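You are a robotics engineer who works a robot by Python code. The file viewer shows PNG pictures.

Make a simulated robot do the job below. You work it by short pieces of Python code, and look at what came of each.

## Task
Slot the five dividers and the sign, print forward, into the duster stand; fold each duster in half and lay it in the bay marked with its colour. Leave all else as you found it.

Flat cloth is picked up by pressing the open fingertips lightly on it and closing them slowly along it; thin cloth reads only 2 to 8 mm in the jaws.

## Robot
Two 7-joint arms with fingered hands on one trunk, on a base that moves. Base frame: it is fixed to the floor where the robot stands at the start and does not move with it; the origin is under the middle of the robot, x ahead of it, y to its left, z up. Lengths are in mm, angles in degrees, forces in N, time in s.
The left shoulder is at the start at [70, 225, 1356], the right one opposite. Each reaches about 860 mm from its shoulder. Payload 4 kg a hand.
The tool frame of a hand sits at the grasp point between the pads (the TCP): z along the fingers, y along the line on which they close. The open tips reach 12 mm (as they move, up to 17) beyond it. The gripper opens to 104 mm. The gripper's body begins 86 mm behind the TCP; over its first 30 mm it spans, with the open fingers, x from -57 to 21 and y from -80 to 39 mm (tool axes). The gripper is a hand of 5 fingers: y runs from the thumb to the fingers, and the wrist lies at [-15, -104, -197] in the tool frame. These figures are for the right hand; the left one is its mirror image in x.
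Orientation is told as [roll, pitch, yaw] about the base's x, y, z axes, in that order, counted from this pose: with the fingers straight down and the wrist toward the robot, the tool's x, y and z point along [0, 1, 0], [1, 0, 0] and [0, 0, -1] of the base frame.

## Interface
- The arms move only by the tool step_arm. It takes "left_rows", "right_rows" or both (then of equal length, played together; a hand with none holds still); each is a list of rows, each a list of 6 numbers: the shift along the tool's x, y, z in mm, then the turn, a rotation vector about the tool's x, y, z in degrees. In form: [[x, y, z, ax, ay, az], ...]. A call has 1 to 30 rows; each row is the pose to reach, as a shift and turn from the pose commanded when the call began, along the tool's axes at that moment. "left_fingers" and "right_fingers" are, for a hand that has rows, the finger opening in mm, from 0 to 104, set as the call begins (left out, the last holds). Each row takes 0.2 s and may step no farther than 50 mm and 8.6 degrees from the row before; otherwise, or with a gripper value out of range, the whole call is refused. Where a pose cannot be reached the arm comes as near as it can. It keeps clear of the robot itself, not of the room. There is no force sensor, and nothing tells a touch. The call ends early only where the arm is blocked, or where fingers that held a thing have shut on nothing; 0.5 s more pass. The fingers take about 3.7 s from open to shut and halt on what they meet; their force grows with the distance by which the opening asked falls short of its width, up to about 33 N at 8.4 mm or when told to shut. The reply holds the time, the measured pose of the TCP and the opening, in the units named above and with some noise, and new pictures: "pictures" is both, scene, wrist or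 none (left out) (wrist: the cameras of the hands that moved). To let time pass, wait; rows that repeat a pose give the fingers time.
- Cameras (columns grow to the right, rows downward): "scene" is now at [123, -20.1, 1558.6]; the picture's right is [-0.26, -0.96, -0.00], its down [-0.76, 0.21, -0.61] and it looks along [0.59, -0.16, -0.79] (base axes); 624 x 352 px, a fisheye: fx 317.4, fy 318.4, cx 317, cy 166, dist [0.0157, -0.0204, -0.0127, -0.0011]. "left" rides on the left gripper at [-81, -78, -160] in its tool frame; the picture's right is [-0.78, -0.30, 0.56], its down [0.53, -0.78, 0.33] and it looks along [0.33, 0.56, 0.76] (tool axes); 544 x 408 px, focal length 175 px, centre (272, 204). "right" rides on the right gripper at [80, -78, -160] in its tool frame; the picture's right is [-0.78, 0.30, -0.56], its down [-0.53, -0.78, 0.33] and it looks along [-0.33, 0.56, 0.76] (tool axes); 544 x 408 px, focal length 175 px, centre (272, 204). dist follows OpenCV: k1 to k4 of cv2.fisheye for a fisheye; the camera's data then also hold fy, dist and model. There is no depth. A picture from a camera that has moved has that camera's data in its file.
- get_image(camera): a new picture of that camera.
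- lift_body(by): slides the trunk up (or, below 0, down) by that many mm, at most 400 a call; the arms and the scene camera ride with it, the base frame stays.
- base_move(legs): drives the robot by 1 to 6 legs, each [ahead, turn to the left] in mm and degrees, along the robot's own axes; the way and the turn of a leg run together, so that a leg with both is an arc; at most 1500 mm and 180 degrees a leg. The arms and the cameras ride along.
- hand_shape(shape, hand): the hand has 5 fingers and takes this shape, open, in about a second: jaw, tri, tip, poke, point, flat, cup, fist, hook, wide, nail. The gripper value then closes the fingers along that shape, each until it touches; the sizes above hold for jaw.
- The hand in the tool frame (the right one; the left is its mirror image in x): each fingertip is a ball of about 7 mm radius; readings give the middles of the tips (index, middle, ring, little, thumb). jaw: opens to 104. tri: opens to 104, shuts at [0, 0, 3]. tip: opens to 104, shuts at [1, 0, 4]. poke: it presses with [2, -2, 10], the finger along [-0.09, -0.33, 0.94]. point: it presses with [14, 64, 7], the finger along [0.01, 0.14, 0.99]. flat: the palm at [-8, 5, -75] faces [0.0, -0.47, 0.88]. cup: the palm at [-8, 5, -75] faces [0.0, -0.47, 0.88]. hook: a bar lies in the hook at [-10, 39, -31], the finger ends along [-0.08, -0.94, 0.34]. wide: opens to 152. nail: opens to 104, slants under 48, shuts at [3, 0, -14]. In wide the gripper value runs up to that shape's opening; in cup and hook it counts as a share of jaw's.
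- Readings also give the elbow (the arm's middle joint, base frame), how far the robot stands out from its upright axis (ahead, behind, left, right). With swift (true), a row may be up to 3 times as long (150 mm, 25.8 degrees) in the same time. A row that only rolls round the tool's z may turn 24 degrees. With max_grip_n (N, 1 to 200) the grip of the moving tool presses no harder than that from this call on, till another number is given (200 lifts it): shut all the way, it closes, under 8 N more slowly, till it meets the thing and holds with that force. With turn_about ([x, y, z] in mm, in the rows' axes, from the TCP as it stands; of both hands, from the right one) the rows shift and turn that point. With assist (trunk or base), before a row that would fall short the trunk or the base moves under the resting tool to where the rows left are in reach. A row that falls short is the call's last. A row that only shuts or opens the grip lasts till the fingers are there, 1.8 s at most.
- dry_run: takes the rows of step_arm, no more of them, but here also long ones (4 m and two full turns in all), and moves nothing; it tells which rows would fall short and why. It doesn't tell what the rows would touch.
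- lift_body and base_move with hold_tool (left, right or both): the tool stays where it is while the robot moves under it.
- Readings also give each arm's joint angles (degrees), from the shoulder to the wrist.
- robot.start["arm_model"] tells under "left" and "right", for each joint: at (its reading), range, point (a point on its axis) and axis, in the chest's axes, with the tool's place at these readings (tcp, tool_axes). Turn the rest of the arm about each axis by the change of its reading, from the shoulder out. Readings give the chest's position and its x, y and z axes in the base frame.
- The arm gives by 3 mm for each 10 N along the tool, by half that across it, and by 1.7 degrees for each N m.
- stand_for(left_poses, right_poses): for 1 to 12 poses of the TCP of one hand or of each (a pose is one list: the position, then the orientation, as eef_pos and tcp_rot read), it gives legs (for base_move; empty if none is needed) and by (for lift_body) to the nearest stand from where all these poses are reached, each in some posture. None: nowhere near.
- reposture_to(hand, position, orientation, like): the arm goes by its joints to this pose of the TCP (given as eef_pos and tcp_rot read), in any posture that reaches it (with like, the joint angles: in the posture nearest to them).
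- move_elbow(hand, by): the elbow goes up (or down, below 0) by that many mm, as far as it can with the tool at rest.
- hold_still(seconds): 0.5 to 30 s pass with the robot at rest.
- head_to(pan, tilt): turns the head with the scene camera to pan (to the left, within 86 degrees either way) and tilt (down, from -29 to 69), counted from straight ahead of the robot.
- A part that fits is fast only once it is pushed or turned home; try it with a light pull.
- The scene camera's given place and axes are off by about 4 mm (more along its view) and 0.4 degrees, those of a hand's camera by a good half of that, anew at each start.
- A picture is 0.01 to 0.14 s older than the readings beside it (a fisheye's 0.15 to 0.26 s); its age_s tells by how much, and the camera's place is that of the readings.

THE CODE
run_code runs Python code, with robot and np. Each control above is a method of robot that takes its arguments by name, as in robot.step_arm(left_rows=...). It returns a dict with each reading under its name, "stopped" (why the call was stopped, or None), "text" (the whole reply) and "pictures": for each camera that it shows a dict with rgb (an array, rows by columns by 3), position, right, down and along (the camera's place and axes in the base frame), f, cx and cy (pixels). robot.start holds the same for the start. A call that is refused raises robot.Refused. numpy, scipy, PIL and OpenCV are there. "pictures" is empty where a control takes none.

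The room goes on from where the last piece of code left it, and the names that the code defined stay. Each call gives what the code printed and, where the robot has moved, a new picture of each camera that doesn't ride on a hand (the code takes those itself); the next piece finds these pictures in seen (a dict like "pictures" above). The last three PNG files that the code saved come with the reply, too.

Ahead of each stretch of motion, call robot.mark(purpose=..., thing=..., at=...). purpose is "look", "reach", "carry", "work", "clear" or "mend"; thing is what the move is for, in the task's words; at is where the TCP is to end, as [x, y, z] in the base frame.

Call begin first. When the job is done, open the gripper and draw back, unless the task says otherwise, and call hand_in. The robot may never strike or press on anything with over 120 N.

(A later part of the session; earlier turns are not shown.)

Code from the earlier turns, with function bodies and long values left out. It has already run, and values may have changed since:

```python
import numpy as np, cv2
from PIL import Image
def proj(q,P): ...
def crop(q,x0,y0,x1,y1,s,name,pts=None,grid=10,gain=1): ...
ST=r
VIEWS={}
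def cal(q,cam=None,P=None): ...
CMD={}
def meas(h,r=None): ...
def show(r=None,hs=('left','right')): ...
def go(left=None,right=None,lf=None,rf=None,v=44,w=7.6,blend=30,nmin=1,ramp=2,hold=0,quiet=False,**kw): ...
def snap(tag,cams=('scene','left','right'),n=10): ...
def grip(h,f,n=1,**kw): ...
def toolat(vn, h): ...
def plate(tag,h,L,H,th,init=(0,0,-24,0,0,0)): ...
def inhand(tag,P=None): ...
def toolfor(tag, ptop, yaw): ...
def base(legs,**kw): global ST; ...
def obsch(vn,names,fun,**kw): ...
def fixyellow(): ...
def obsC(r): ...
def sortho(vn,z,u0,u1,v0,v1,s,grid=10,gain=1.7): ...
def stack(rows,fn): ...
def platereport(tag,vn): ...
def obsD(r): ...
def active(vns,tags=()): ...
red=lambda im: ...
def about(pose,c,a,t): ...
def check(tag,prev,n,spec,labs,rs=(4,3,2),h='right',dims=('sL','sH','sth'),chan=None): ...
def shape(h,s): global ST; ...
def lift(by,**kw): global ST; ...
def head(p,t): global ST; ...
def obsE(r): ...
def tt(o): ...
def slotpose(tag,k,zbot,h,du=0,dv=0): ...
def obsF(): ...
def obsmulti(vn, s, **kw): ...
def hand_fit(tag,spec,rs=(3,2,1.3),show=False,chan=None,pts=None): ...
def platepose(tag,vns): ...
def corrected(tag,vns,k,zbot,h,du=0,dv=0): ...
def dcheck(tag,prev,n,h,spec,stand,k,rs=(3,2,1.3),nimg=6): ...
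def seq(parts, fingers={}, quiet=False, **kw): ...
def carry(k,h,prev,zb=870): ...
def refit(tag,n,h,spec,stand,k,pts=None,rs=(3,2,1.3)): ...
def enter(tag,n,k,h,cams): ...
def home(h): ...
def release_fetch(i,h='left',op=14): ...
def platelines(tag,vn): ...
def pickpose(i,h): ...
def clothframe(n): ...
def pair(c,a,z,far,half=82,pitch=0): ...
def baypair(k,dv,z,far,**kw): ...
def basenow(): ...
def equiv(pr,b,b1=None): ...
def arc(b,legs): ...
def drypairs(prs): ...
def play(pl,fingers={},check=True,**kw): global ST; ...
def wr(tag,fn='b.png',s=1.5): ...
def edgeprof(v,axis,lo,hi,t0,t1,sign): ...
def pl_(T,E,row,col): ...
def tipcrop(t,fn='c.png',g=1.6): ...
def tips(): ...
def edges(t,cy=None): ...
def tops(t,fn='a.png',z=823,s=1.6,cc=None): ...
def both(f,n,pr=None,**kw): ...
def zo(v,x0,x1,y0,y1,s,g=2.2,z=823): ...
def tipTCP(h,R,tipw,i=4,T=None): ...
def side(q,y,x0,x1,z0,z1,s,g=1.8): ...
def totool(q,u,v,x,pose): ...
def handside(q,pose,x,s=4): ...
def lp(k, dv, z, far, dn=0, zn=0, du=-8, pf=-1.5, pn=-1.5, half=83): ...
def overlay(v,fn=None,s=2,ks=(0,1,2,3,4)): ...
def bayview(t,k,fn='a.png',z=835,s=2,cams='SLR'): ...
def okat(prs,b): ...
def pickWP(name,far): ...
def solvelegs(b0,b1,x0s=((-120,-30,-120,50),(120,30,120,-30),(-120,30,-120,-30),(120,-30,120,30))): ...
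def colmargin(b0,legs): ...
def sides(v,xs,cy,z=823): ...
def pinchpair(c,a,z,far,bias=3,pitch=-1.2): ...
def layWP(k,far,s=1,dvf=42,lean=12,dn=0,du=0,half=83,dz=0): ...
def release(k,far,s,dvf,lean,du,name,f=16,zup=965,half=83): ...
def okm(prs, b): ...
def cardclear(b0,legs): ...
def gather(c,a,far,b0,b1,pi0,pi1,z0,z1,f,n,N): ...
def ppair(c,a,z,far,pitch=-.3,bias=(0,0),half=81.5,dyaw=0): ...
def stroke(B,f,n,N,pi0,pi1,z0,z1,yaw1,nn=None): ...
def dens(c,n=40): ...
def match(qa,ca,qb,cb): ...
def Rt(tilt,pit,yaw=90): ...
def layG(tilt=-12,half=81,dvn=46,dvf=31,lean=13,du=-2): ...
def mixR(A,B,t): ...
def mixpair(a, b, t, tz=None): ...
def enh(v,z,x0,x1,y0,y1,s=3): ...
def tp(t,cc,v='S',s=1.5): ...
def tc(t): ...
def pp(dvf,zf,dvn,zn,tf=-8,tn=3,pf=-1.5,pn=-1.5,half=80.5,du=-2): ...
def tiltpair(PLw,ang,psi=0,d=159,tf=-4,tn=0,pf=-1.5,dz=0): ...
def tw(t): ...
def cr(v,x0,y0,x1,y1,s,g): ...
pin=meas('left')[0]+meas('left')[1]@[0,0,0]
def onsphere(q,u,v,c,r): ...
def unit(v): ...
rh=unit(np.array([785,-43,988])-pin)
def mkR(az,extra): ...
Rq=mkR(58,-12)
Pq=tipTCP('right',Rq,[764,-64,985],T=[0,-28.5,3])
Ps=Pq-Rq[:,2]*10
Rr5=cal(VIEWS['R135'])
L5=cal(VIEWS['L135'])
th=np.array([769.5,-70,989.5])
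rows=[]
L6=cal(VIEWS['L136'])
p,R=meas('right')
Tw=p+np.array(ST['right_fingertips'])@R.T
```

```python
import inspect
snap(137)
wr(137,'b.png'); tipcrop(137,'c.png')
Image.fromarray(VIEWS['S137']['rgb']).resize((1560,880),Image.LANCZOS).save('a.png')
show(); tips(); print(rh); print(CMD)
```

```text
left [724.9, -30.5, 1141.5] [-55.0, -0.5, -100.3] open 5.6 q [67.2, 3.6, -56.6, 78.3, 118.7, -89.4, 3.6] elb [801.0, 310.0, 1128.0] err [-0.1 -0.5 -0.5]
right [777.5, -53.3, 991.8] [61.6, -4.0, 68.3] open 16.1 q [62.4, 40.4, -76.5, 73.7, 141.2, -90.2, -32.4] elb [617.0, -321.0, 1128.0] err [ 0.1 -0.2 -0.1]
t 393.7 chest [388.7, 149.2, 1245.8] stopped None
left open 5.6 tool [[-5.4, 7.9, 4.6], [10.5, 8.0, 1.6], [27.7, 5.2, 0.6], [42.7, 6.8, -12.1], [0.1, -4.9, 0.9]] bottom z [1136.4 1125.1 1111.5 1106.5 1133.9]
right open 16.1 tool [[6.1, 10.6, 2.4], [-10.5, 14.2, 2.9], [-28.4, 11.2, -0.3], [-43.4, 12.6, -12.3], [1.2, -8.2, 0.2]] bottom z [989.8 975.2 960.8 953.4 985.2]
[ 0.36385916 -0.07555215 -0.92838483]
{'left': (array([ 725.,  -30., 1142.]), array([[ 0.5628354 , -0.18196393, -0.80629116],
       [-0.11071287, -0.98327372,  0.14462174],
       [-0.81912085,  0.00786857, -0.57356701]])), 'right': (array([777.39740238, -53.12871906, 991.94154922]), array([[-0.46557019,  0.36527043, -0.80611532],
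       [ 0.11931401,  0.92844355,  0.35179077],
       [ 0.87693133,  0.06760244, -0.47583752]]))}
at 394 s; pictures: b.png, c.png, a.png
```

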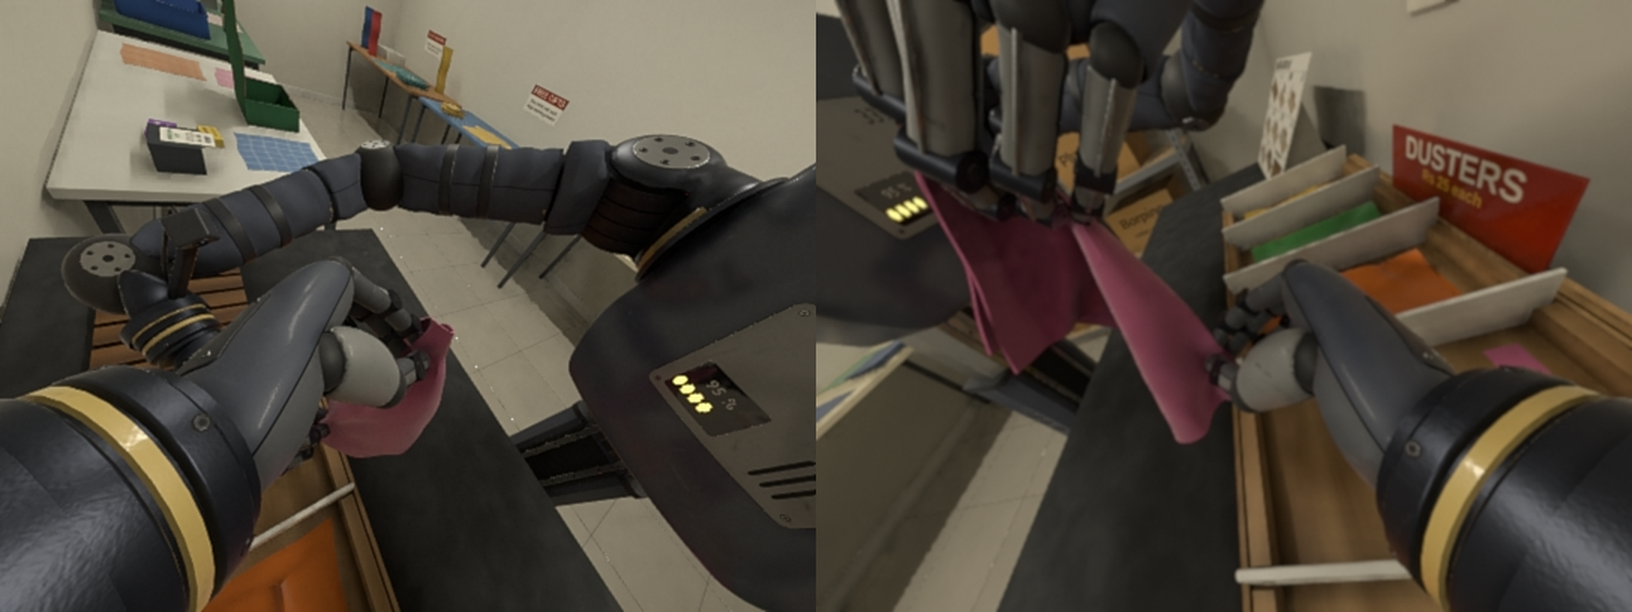

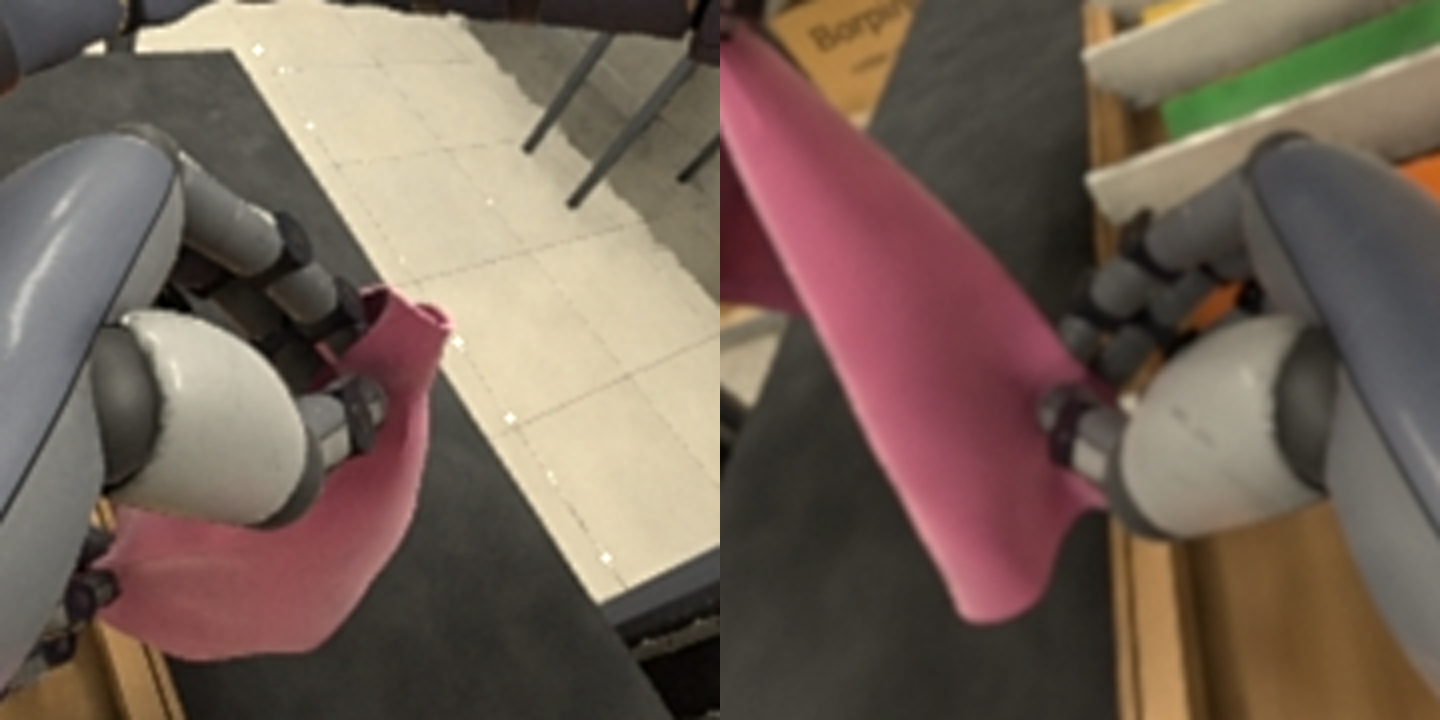

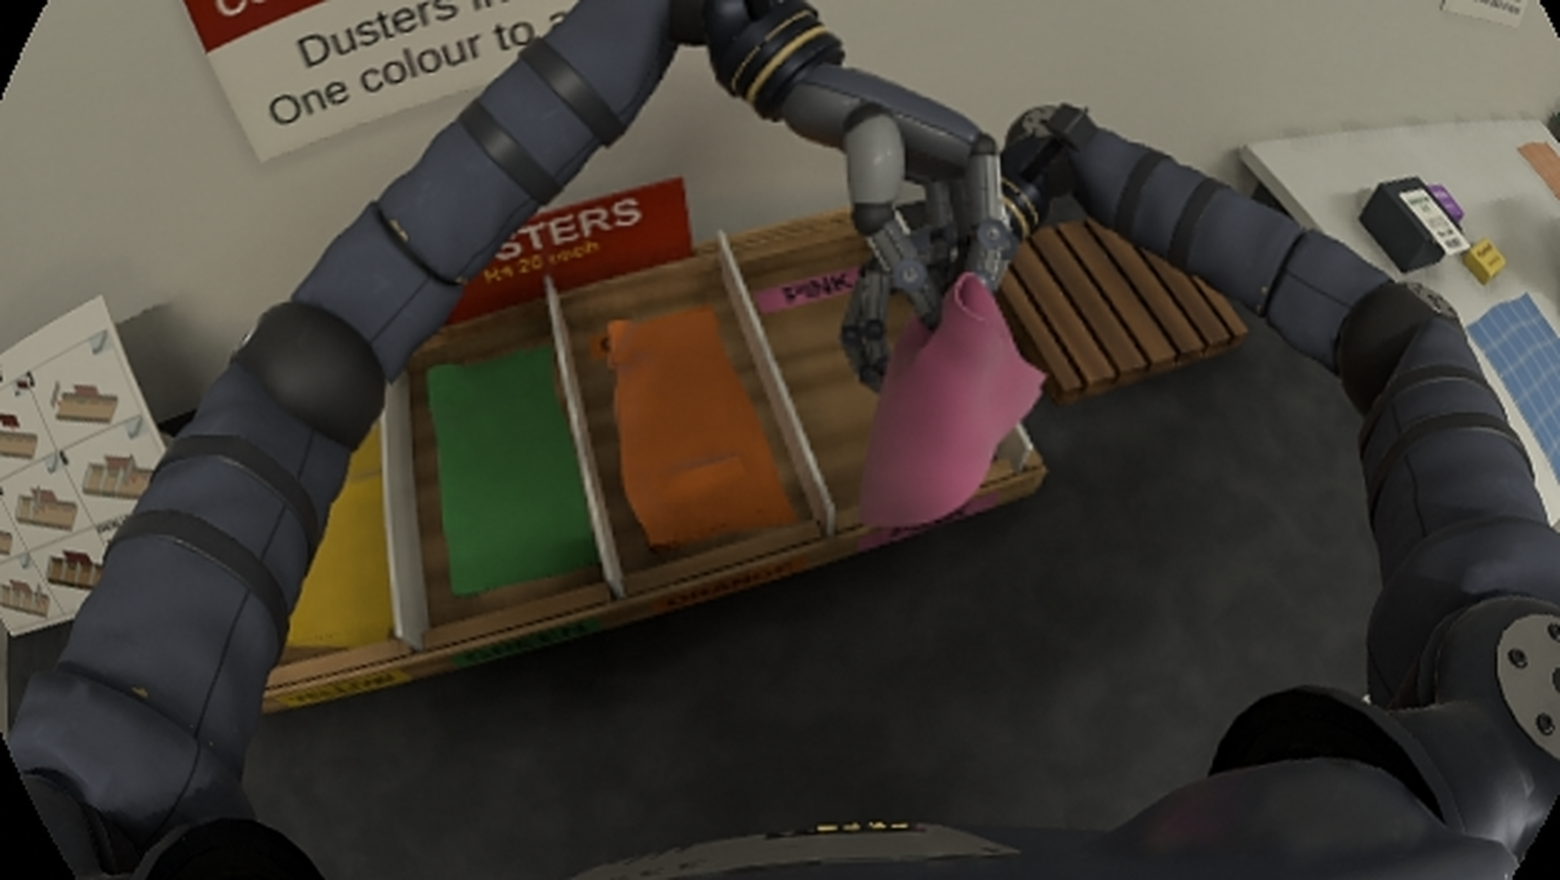

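```python
def big(v,x0,y0,w,h,s,g=1.7):
    return cv2.resize(np.clip(VIEWS[v]['rgb'][y0:y0+h,x0:x0+w]*g,0,255).astype(np.uint8),None,fx=s,fy=s,interpolation=cv2.INTER_CUBIC)
Image.fromarray(big('R137',40,80,290,230,5)).save('a.png')
Image.fromarray(big('L137',190,190,140,130,8)).save('b.png')
Image.fromarray(big('S137',320,80,120,150,7)).save('c.png')
for h in('left','right'):
    T=np.array(ST[h+'_fingertips']);p,R=meas(h);Wd=p+T@R.T
    print(h,Wd.round(0).tolist())
    for v in 'SLR':
        print(v,[proj(cal(VIEWS[v+'137']),w).round(0).tolist() for w in Wd])
```

```text
left [[717.0, -37.0, 1143.0], [728.0, -39.0, 1132.0], [739.0, -39.0, 1119.0], [757.0, -44.0, 1114.0], [725.0, -26.0, 1141.0]]
S [[383.0, 126.0], [379.0, 124.0], [374.0, 125.0], [371.0, 117.0], [372.0, 124.0]]
L [[280.0, 229.0], [267.0, 235.0], [256.0, 244.0], [239.0, 247.0], [278.0, 241.0]]
R [[107.0, 122.0], [131.0, 131.0], [157.0, 142.0], [178.0, 141.0], [128.0, 116.0]]
right [[777.0, -42.0, 997.0], [785.0, -40.0, 982.0], [795.0, -46.0, 968.0], [812.0, -51.0, 960.0], [774.0, -61.0, 992.0]]
S [[357.0, 154.0], [354.0, 155.0], [354.0, 155.0], [353.0, 149.0], [367.0, 154.0]]
L [[214.0, 287.0], [208.0, 293.0], [200.0, 294.0], [188.0, 297.0], [212.0, 276.0]]
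R [[267.0, 226.0], [279.0, 231.0], [291.0, 240.0], [308.0, 243.0], [266.0, 243.0]]
at 394 s; pictures: a.png, b.png, c.png
```

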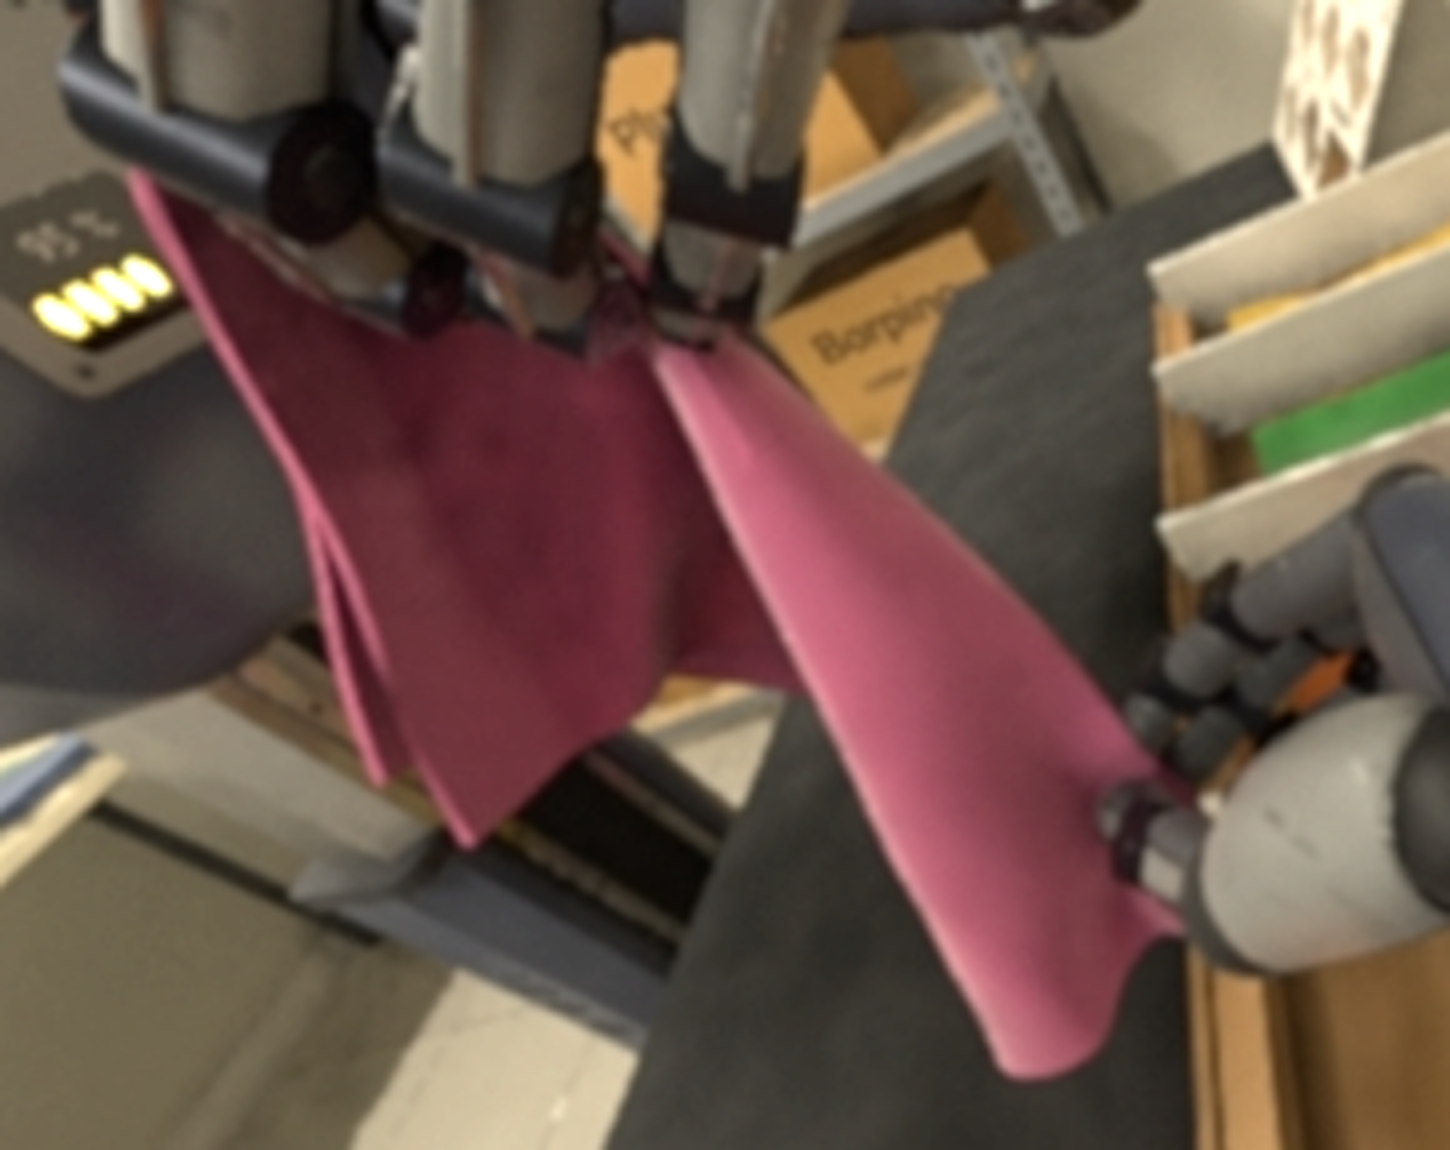

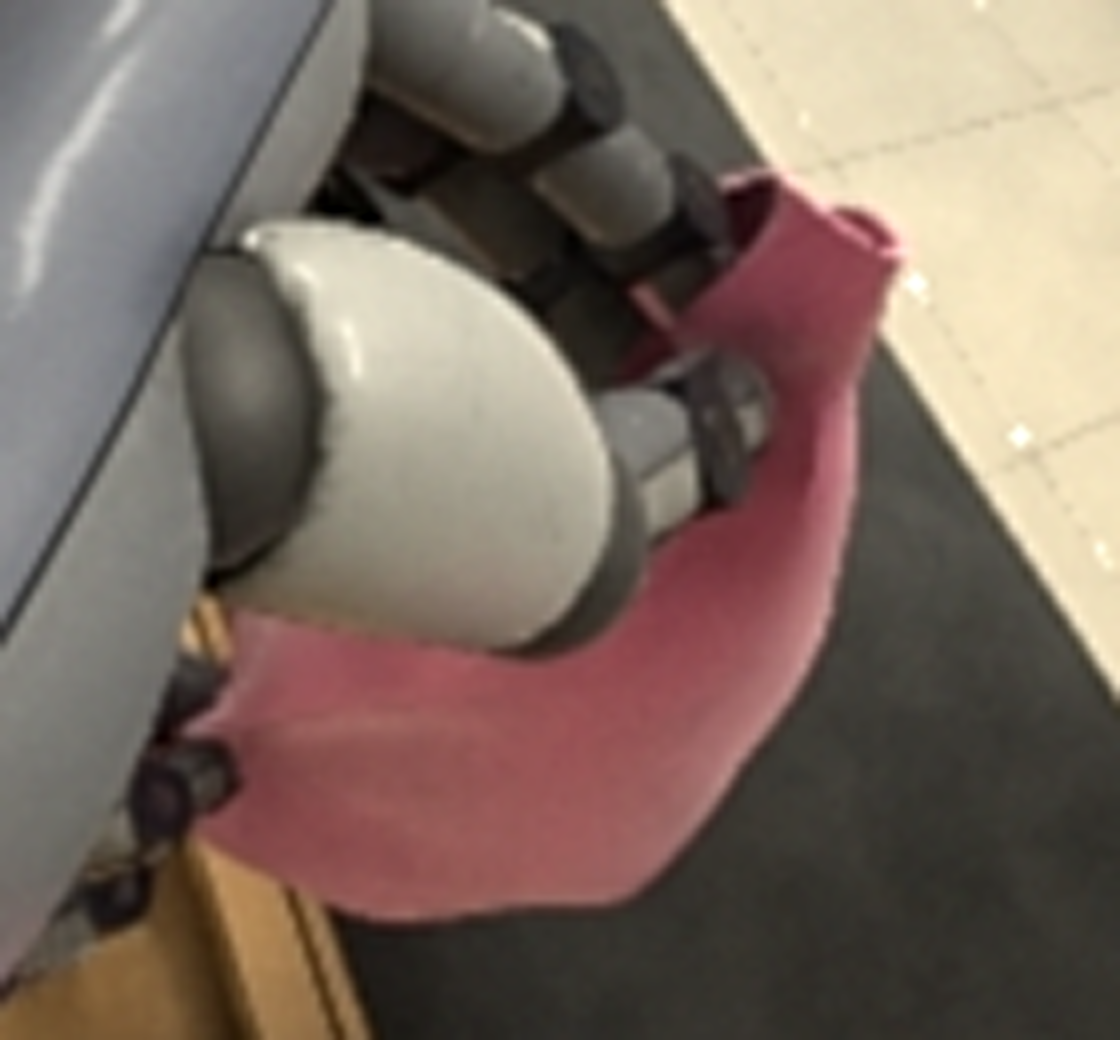

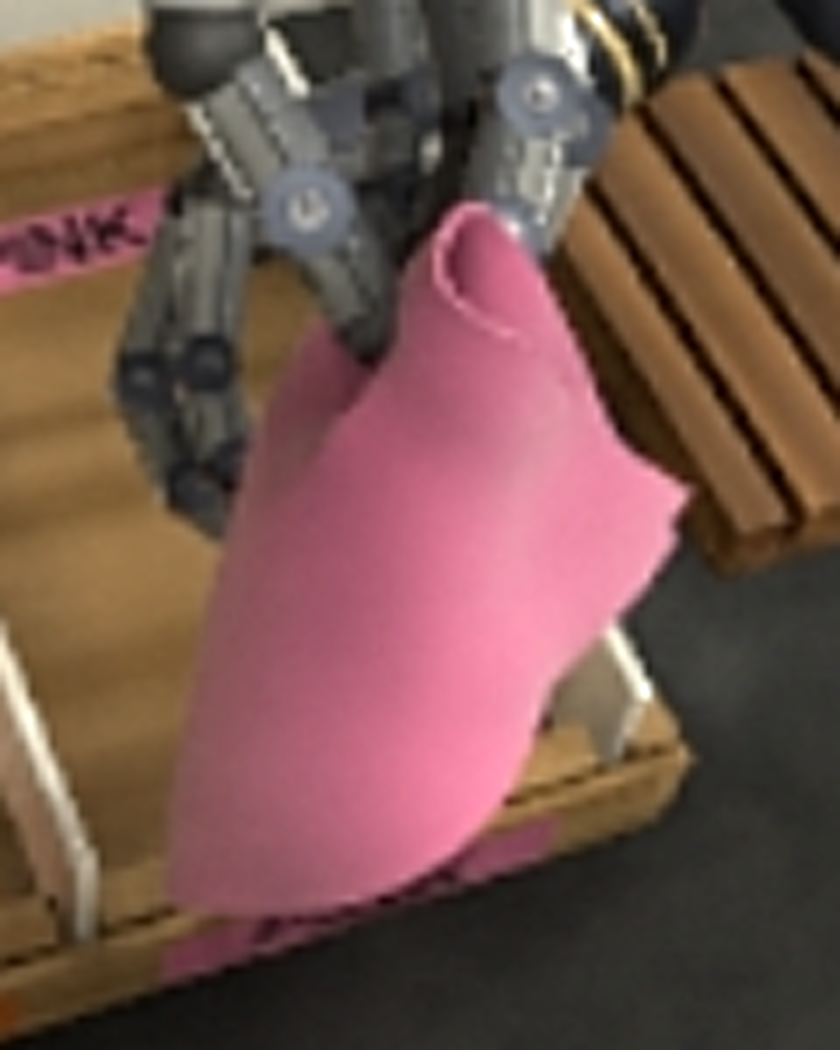

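```python
p,R=CMD['right']
pn=p+R@[0,-0.5,2.5]
robot.mark(purpose='mend',thing='pink duster',at=pn.round(0).tolist())
go(right=[(pn,R)],rf=0,v=1.0,nmin=4,ramp=1,hold=1,max_grip_n=15)
snap(138);tips()
Image.fromarray(big('R138',40,80,290,230,5)).save('a.png')
Image.fromarray(big('L138',190,190,140,130,8)).save('b.png')
Image.fromarray(big('S138',320,80,120,150,7)).save('c.png')
```

```text
right [775.5, -52.8, 990.5] [61.6, -4.0, 68.3] open 6.2 q [62.1, 40.6, -76.5, 74.1, 141.1, -89.9, -32.4] elb [615.0, -322.0, 1127.0] err [ 0.3 -0.1 -0.2]
t 395.6 chest [388.7, 149.1, 1245.9] stopped None
left open 5.6 tool [[-5.4, 7.9, 4.6], [10.5, 8.0, 1.6], [27.7, 5.2, 0.6], [42.7, 6.8, -12.1], [0.1, -4.9, 0.9]] bottom z [1136.4 1125.1 1111.5 1106.5 1133.9]
right open 6.2 tool [[5.3, 9.3, 2.5], [-11.0, 10.7, 4.0], [-28.2, 5.0, -0.1], [-41.9, 8.0, -12.5], [0.3, -4.3, 1.5]] bottom z [987.6 972.7 959.2 953.2 982.8]
at 396 s; pictures: scene, a.png, b.png, c.png
```

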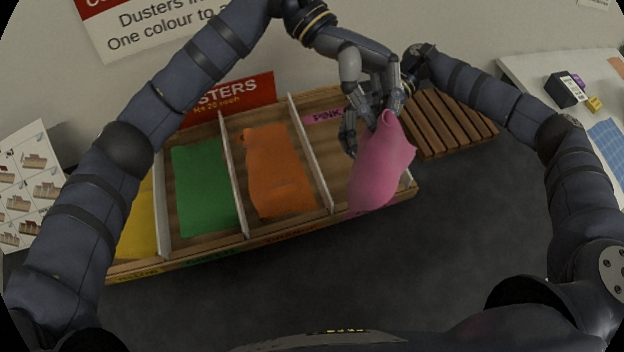

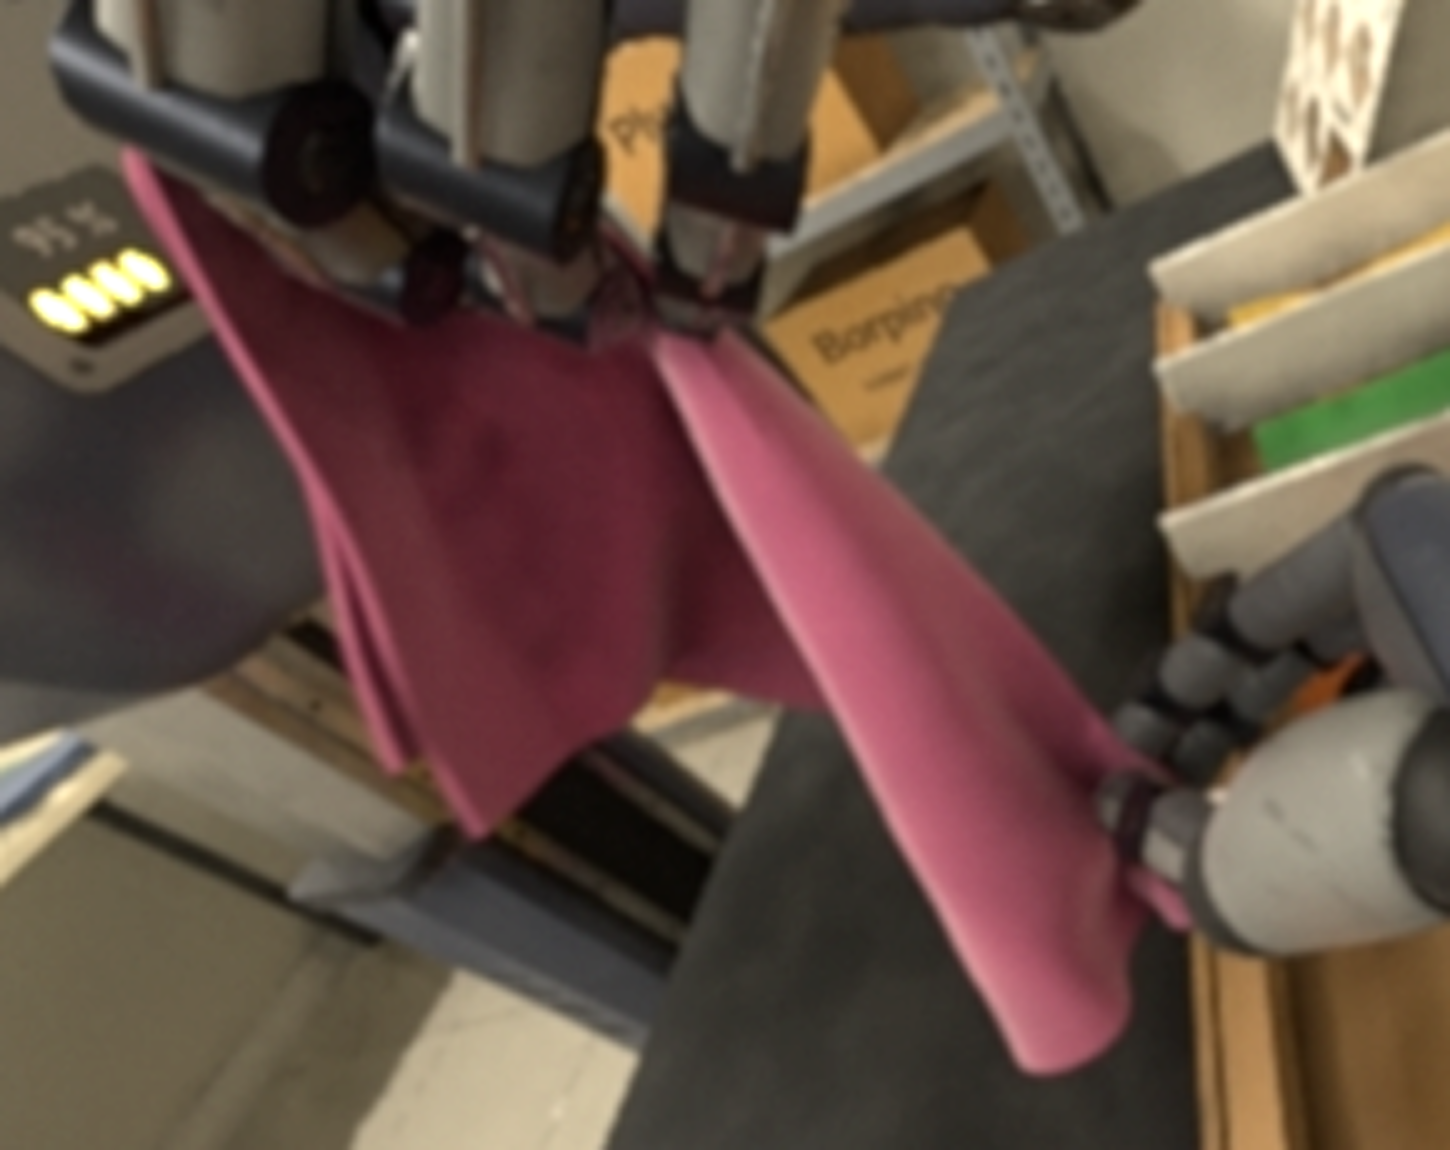

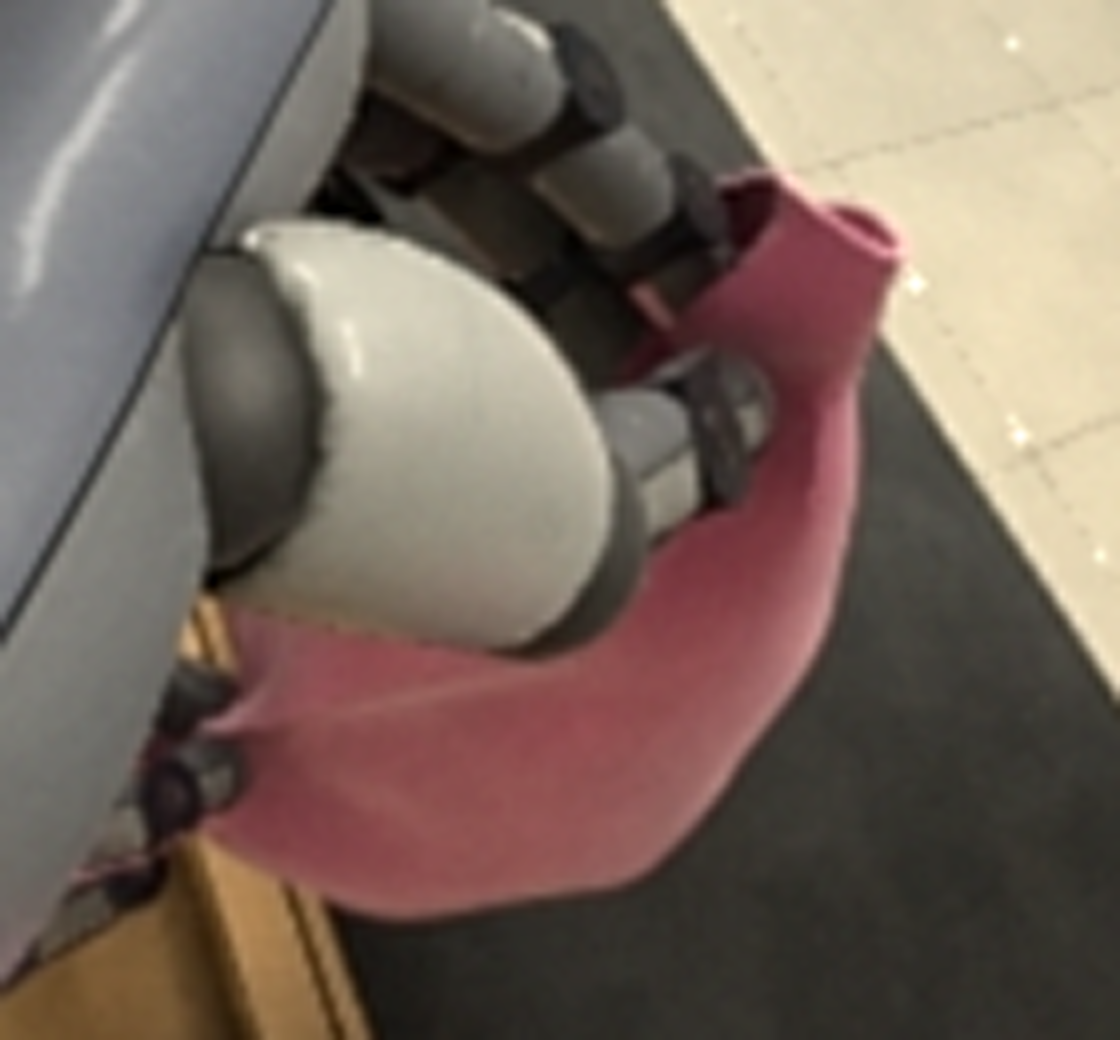

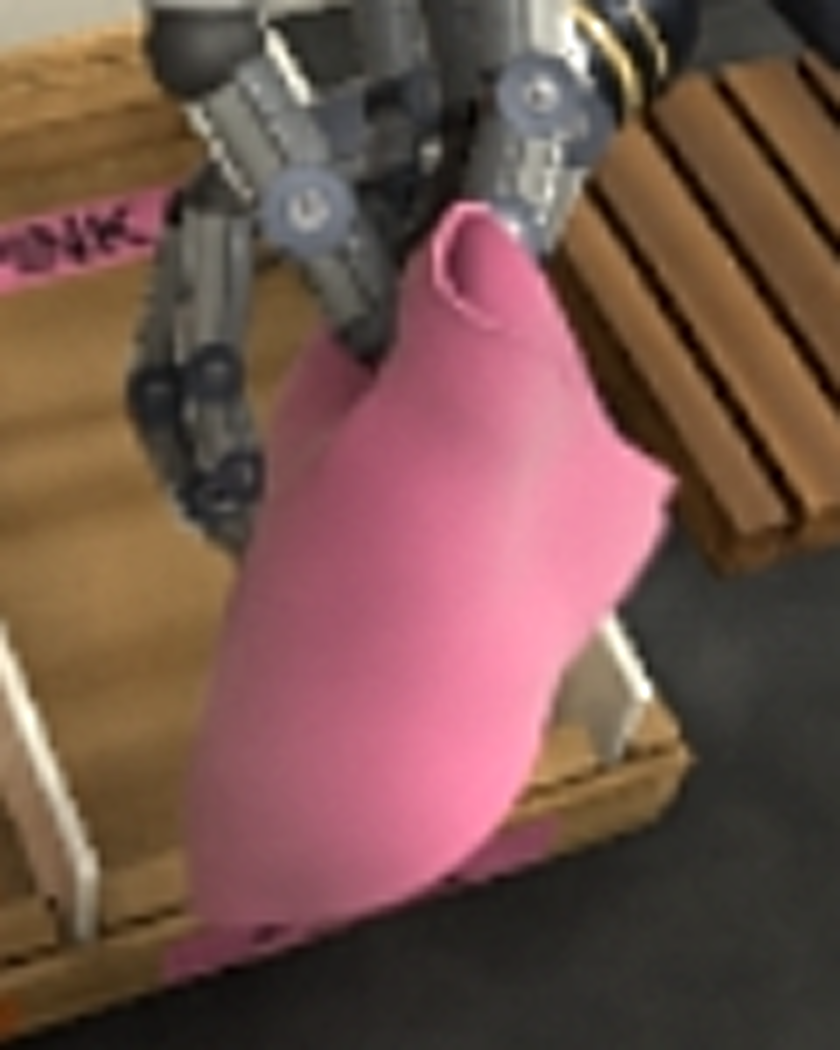

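```python
A={h:CMD[h] for h in('left','right')}
B=pp(35,1065,35,1065,tf=-6,tn=0,half=80,du=-12)
print(B['left'][0],B['right'][0])
ts=np.linspace(0,1,9)[1:]
prs=[mixpair(A,B,t) for t in ts]
for q_ in prs: print(q_['left'][0].round(0),q_['right'][0].round(0))
print(okat(prs,basenow()))
```

```text
[ 813.05879258  -40.07136941 1065.        ] [ 973.05248006  -38.6501138  1065.        ]
[ 733.  -30. 1138.] [803. -52. 994.]
[ 741.  -31. 1132.] [ 831.  -51. 1000.]
[ 748.  -32. 1123.] [ 859.  -49. 1008.]
[ 757.  -34. 1112.] [ 886.  -47. 1019.]
[ 767.  -35. 1100.] [ 912.  -45. 1031.]
[ 780.  -37. 1087.] [ 934.  -43. 1043.]
[ 796.  -39. 1075.] [ 955.  -40. 1055.]
[ 813.  -40. 1065.] [ 973.  -39. 1065.]
True
at 398 s; pictures: scene
```

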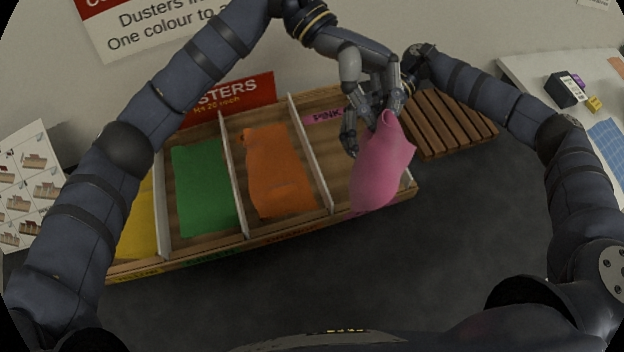

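```python
robot.mark(purpose='carry',thing='pink duster',at=B['right'][0].round(0).tolist())
seq([({h:[w[h] for w in prs] for h in A},dict(v=20,w=5.5,ramp=3,blend=20))])
snap(139);tips()
wr(139,'b.png'); tipcrop(139,'c.png')
Image.fromarray(VIEWS['S139']['rgb']).resize((1560,880),Image.LANCZOS).save('a.png')
```

```text
left [813.5, -40.3, 1065.0] [0.0, -1.6, -89.2] open 5.6 q [73.6, 13.7, -68.7, 100.7, 75.1, -70.9, 2.4] elb [816.0, 364.0, 1161.0] err [ 0.4 -0.2  0. ]
right [973.1, -39.2, 1064.6] [-6.1, -1.4, 90.7] open 2.5 q [82.2, 28.3, -72.8, 67.9, 110.3, -77.3, -65.9] elb [688.0, -273.0, 1211.0] err [ 0.  -0.5 -0.4]
t 401.6 chest [388.8, 149.5, 1245.9] stopped None
left open 5.6 tool [[-5.4, 7.9, 4.6], [10.5, 8.0, 1.6], [27.7, 5.2, 0.6], [42.7, 6.8, -12.1], [0.1, -4.9, 0.9]] bottom z [1053.6 1056.6 1057.5 1070.3 1057. ]
right open 2.5 tool [[7.3, 9.5, 3.6], [-12.1, 7.5, 3.0], [-27.4, 3.1, -0.2], [-42.3, 5.5, -11.6], [1.0, -2.5, 0.3]] bottom z [1053.5 1056.1 1060.8 1073.8 1057.1]
at 402 s; pictures: scene, b.png, c.png, a.png
```

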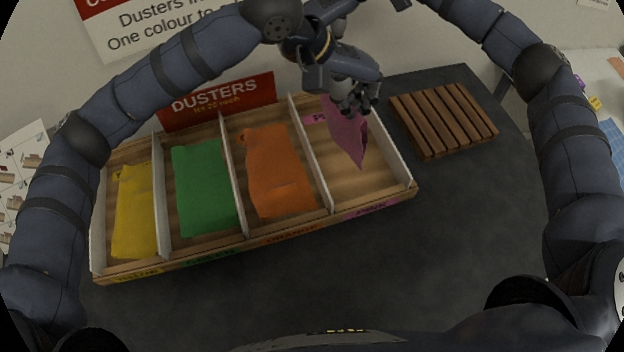

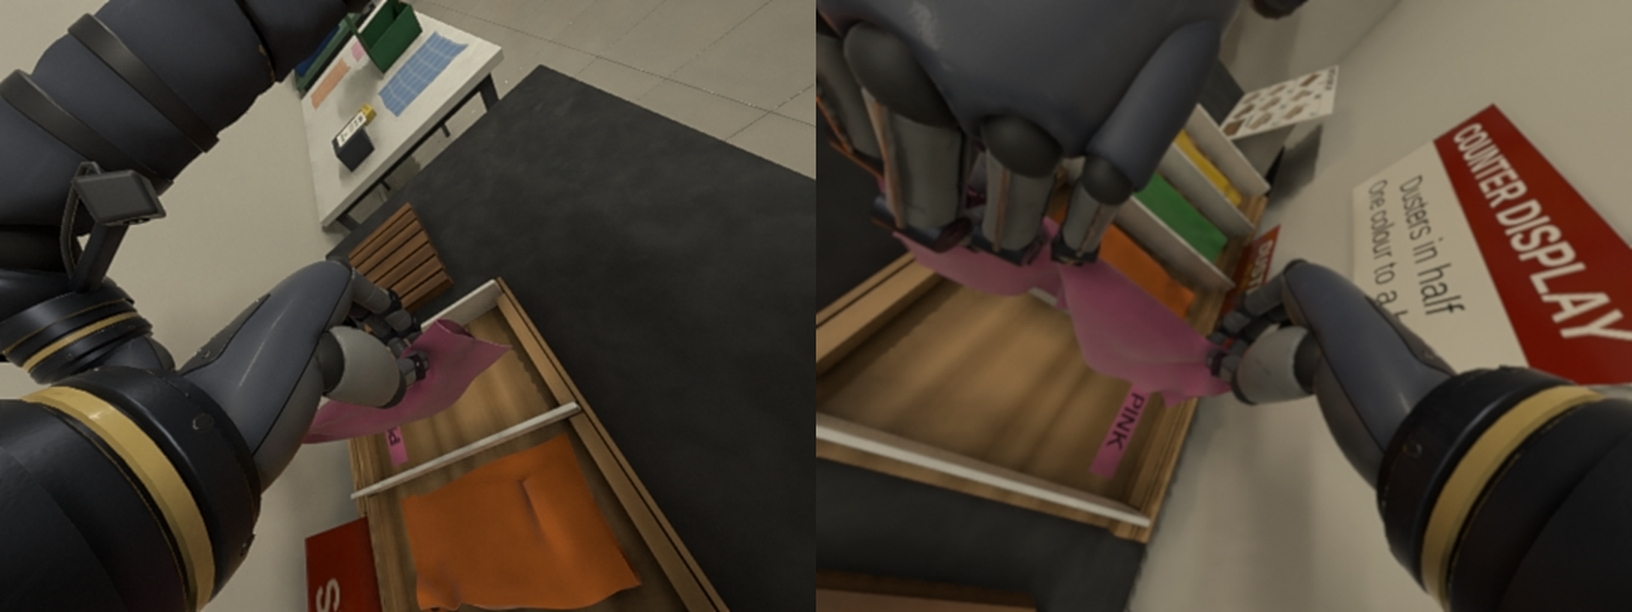

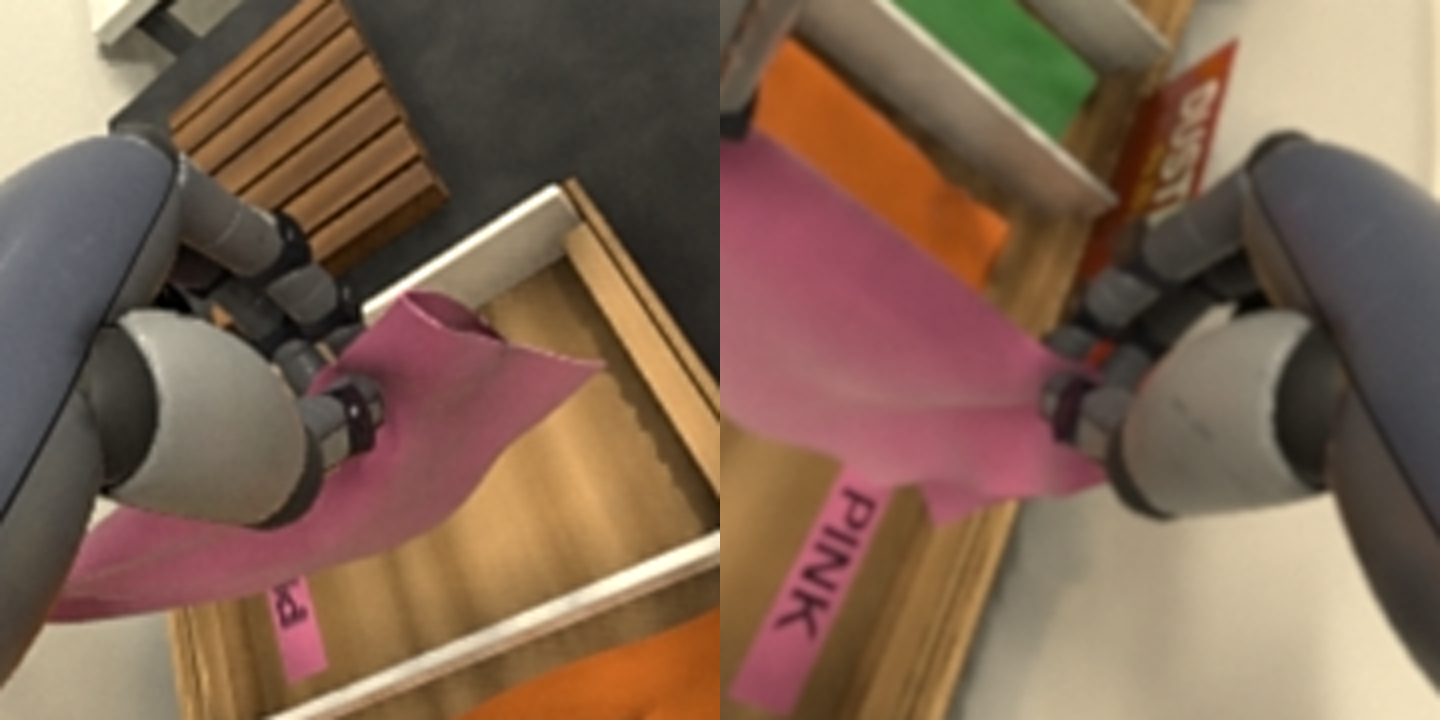

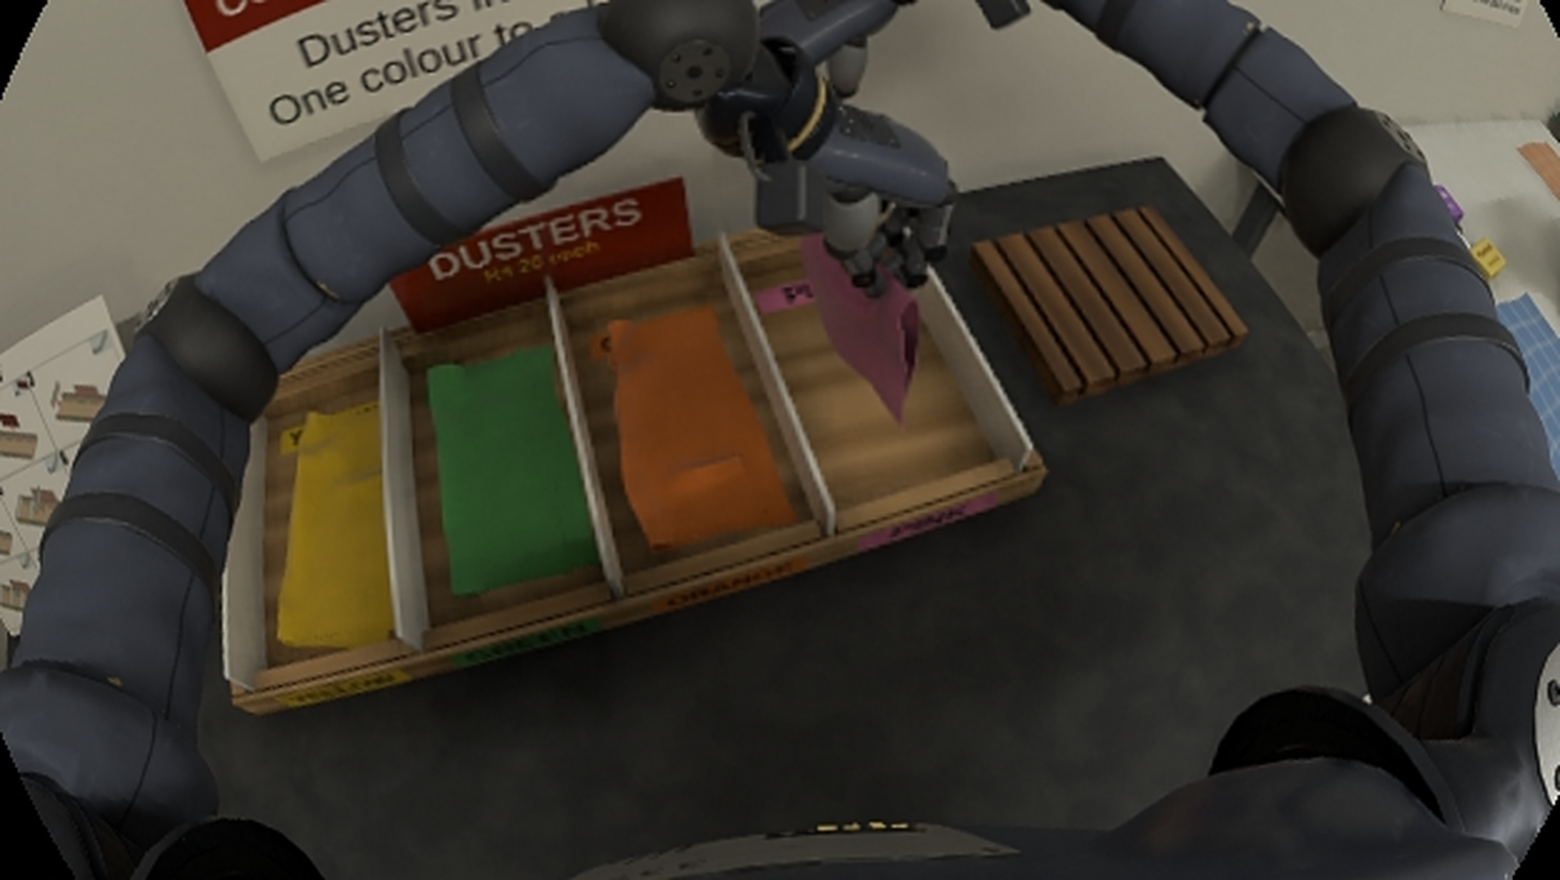

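```python
for t in range(112,140):
    if f'R{t}' in VIEWS and 'st' in VIEWS[f'R{t}']:
        s_=VIEWS[f'R{t}']['st'];print(t,s_['left_eef_pos'],s_['right_eef_pos'],s_['right_tcp_rot'],s_['left_opening'],s_['right_opening'])
Image.fromarray(big('R139',30,100,280,200,5)).save('a.png')
Image.fromarray(big('L139',180,190,170,130,8)).save('b.png')
Image.fromarray(big('S139',300,70,100,120,8,2.2)).save('c.png')
```

```text
112 [790.6, 334.4, 984.9] [1000.1, 261.5, 850.1] [-0.1, -8.9, 90.7] 17.5 24.5
113 [682.8, 377.0, 950.4] [843.2, 347.5, 950.0] [-0.1, -0.5, 79.4] 63.0 63.4
114 [485.5, 358.0, 950.9] [648.2, 350.4, 951.1] [-0.1, -0.5, 87.4] 63.1 63.4
115 [495.3, 359.4, 832.3] [657.9, 350.2, 832.5] [0.0, -0.4, 86.9] 63.1 63.5
116 [494.1, 346.4, 832.1] [657.5, 362.6, 832.6] [-0.1, -0.3, 89.9] 30.2 31.0
117 [494.3, 338.2, 831.7] [657.4, 370.7, 832.3] [0.1, -0.9, 91.8] 16.9 14.3
118 [495.1, 335.0, 832.6] [657.4, 373.9, 833.8] [0.3, -3.5, 91.9] 6.5 5.8
119 [496.4, 334.5, 865.9] [657.0, 375.2, 865.7] [0.3, -3.5, 91.8] 5.6 0.0
120 [496.4, 334.6, 865.7] [657.1, 364.1, 869.9] [0.3, -1.0, 94.8] 5.5 59.2
121 [496.3, 334.5, 865.8] [651.6, 364.6, 833.1] [0.2, -0.5, 97.0] 5.5 32.0
122 [496.3, 334.7, 865.8] [651.8, 363.5, 831.8] [0.2, -0.2, 97.0] 5.5 17.2
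123 [496.3, 334.6, 865.7] [651.7, 360.7, 831.9] [0.3, -2.0, 96.9] 5.5 7.7
124 [496.4, 334.6, 865.8] [651.9, 360.3, 868.5] [0.3, -1.9, 96.9] 5.5 4.2
125 [496.2, 340.7, 914.1] [653.3, 352.2, 914.0] [0.2, -2.1, 93.9] 5.5 4.2
126 [506.5, 330.7, 1004.4] [665.1, 338.5, 1004.0] [0.1, -1.5, 93.0] 5.5 4.1
127 [702.5, 215.5, 1048.8] [837.0, 304.5, 1048.6] [-8.1, -1.5, 123.5] 5.5 4.0
128 [826.6, -30.5, 1048.9] [987.6, -27.4, 1049.4] [-8.1, -1.4, 91.0] 5.6 4.0
129 [826.9, -5.8, 969.7] [987.2, -2.4, 976.5] [-8.1, -1.4, 91.0] 5.6 4.0
130 [826.3, -33.2, 929.5] [987.4, -31.9, 937.8] [-8.1, -1.4, 91.0] 5.6 4.0
131 [826.9, -78.2, 888.5] [988.0, -66.5, 891.3] [-7.9, -2.7, 93.4] 5.6 4.0
132 [827.7, -116.2, 895.7] [988.2, -107.7, 885.6] [-5.8, 4.8, 91.6] 5.6 4.0
133 [724.7, -30.7, 1141.7] [814.1, -48.9, 1012.1] [45.4, -3.4, 75.5] 5.6 4.0
134 [724.8, -30.5, 1141.6] [814.4, -49.1, 1011.9] [45.3, -3.4, 75.5] 5.6 49.6
135 [724.7, -30.5, 1141.6] [786.7, -46.0, 995.4] [57.3, -6.9, 60.8] 5.6 41.3
136 [724.9, -30.5, 1141.5] [777.5, -53.3, 991.8] [61.6, -4.0, 68.3] 5.6 16.1
137 [724.9, -30.5, 1141.5] [777.5, -53.3, 991.8] [61.6, -4.0, 68.3] 5.6 16.1
138 [724.8, -30.6, 1141.5] [775.5, -52.8, 990.5] [61.6, -4.0, 68.3] 5.6 6.2
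139 [813.5, -40.3, 1065.0] [973.1, -39.2, 1064.6] [-6.1, -1.4, 90.7] 5.6 2.5
at 402 s; pictures: a.png, b.png, c.png
```

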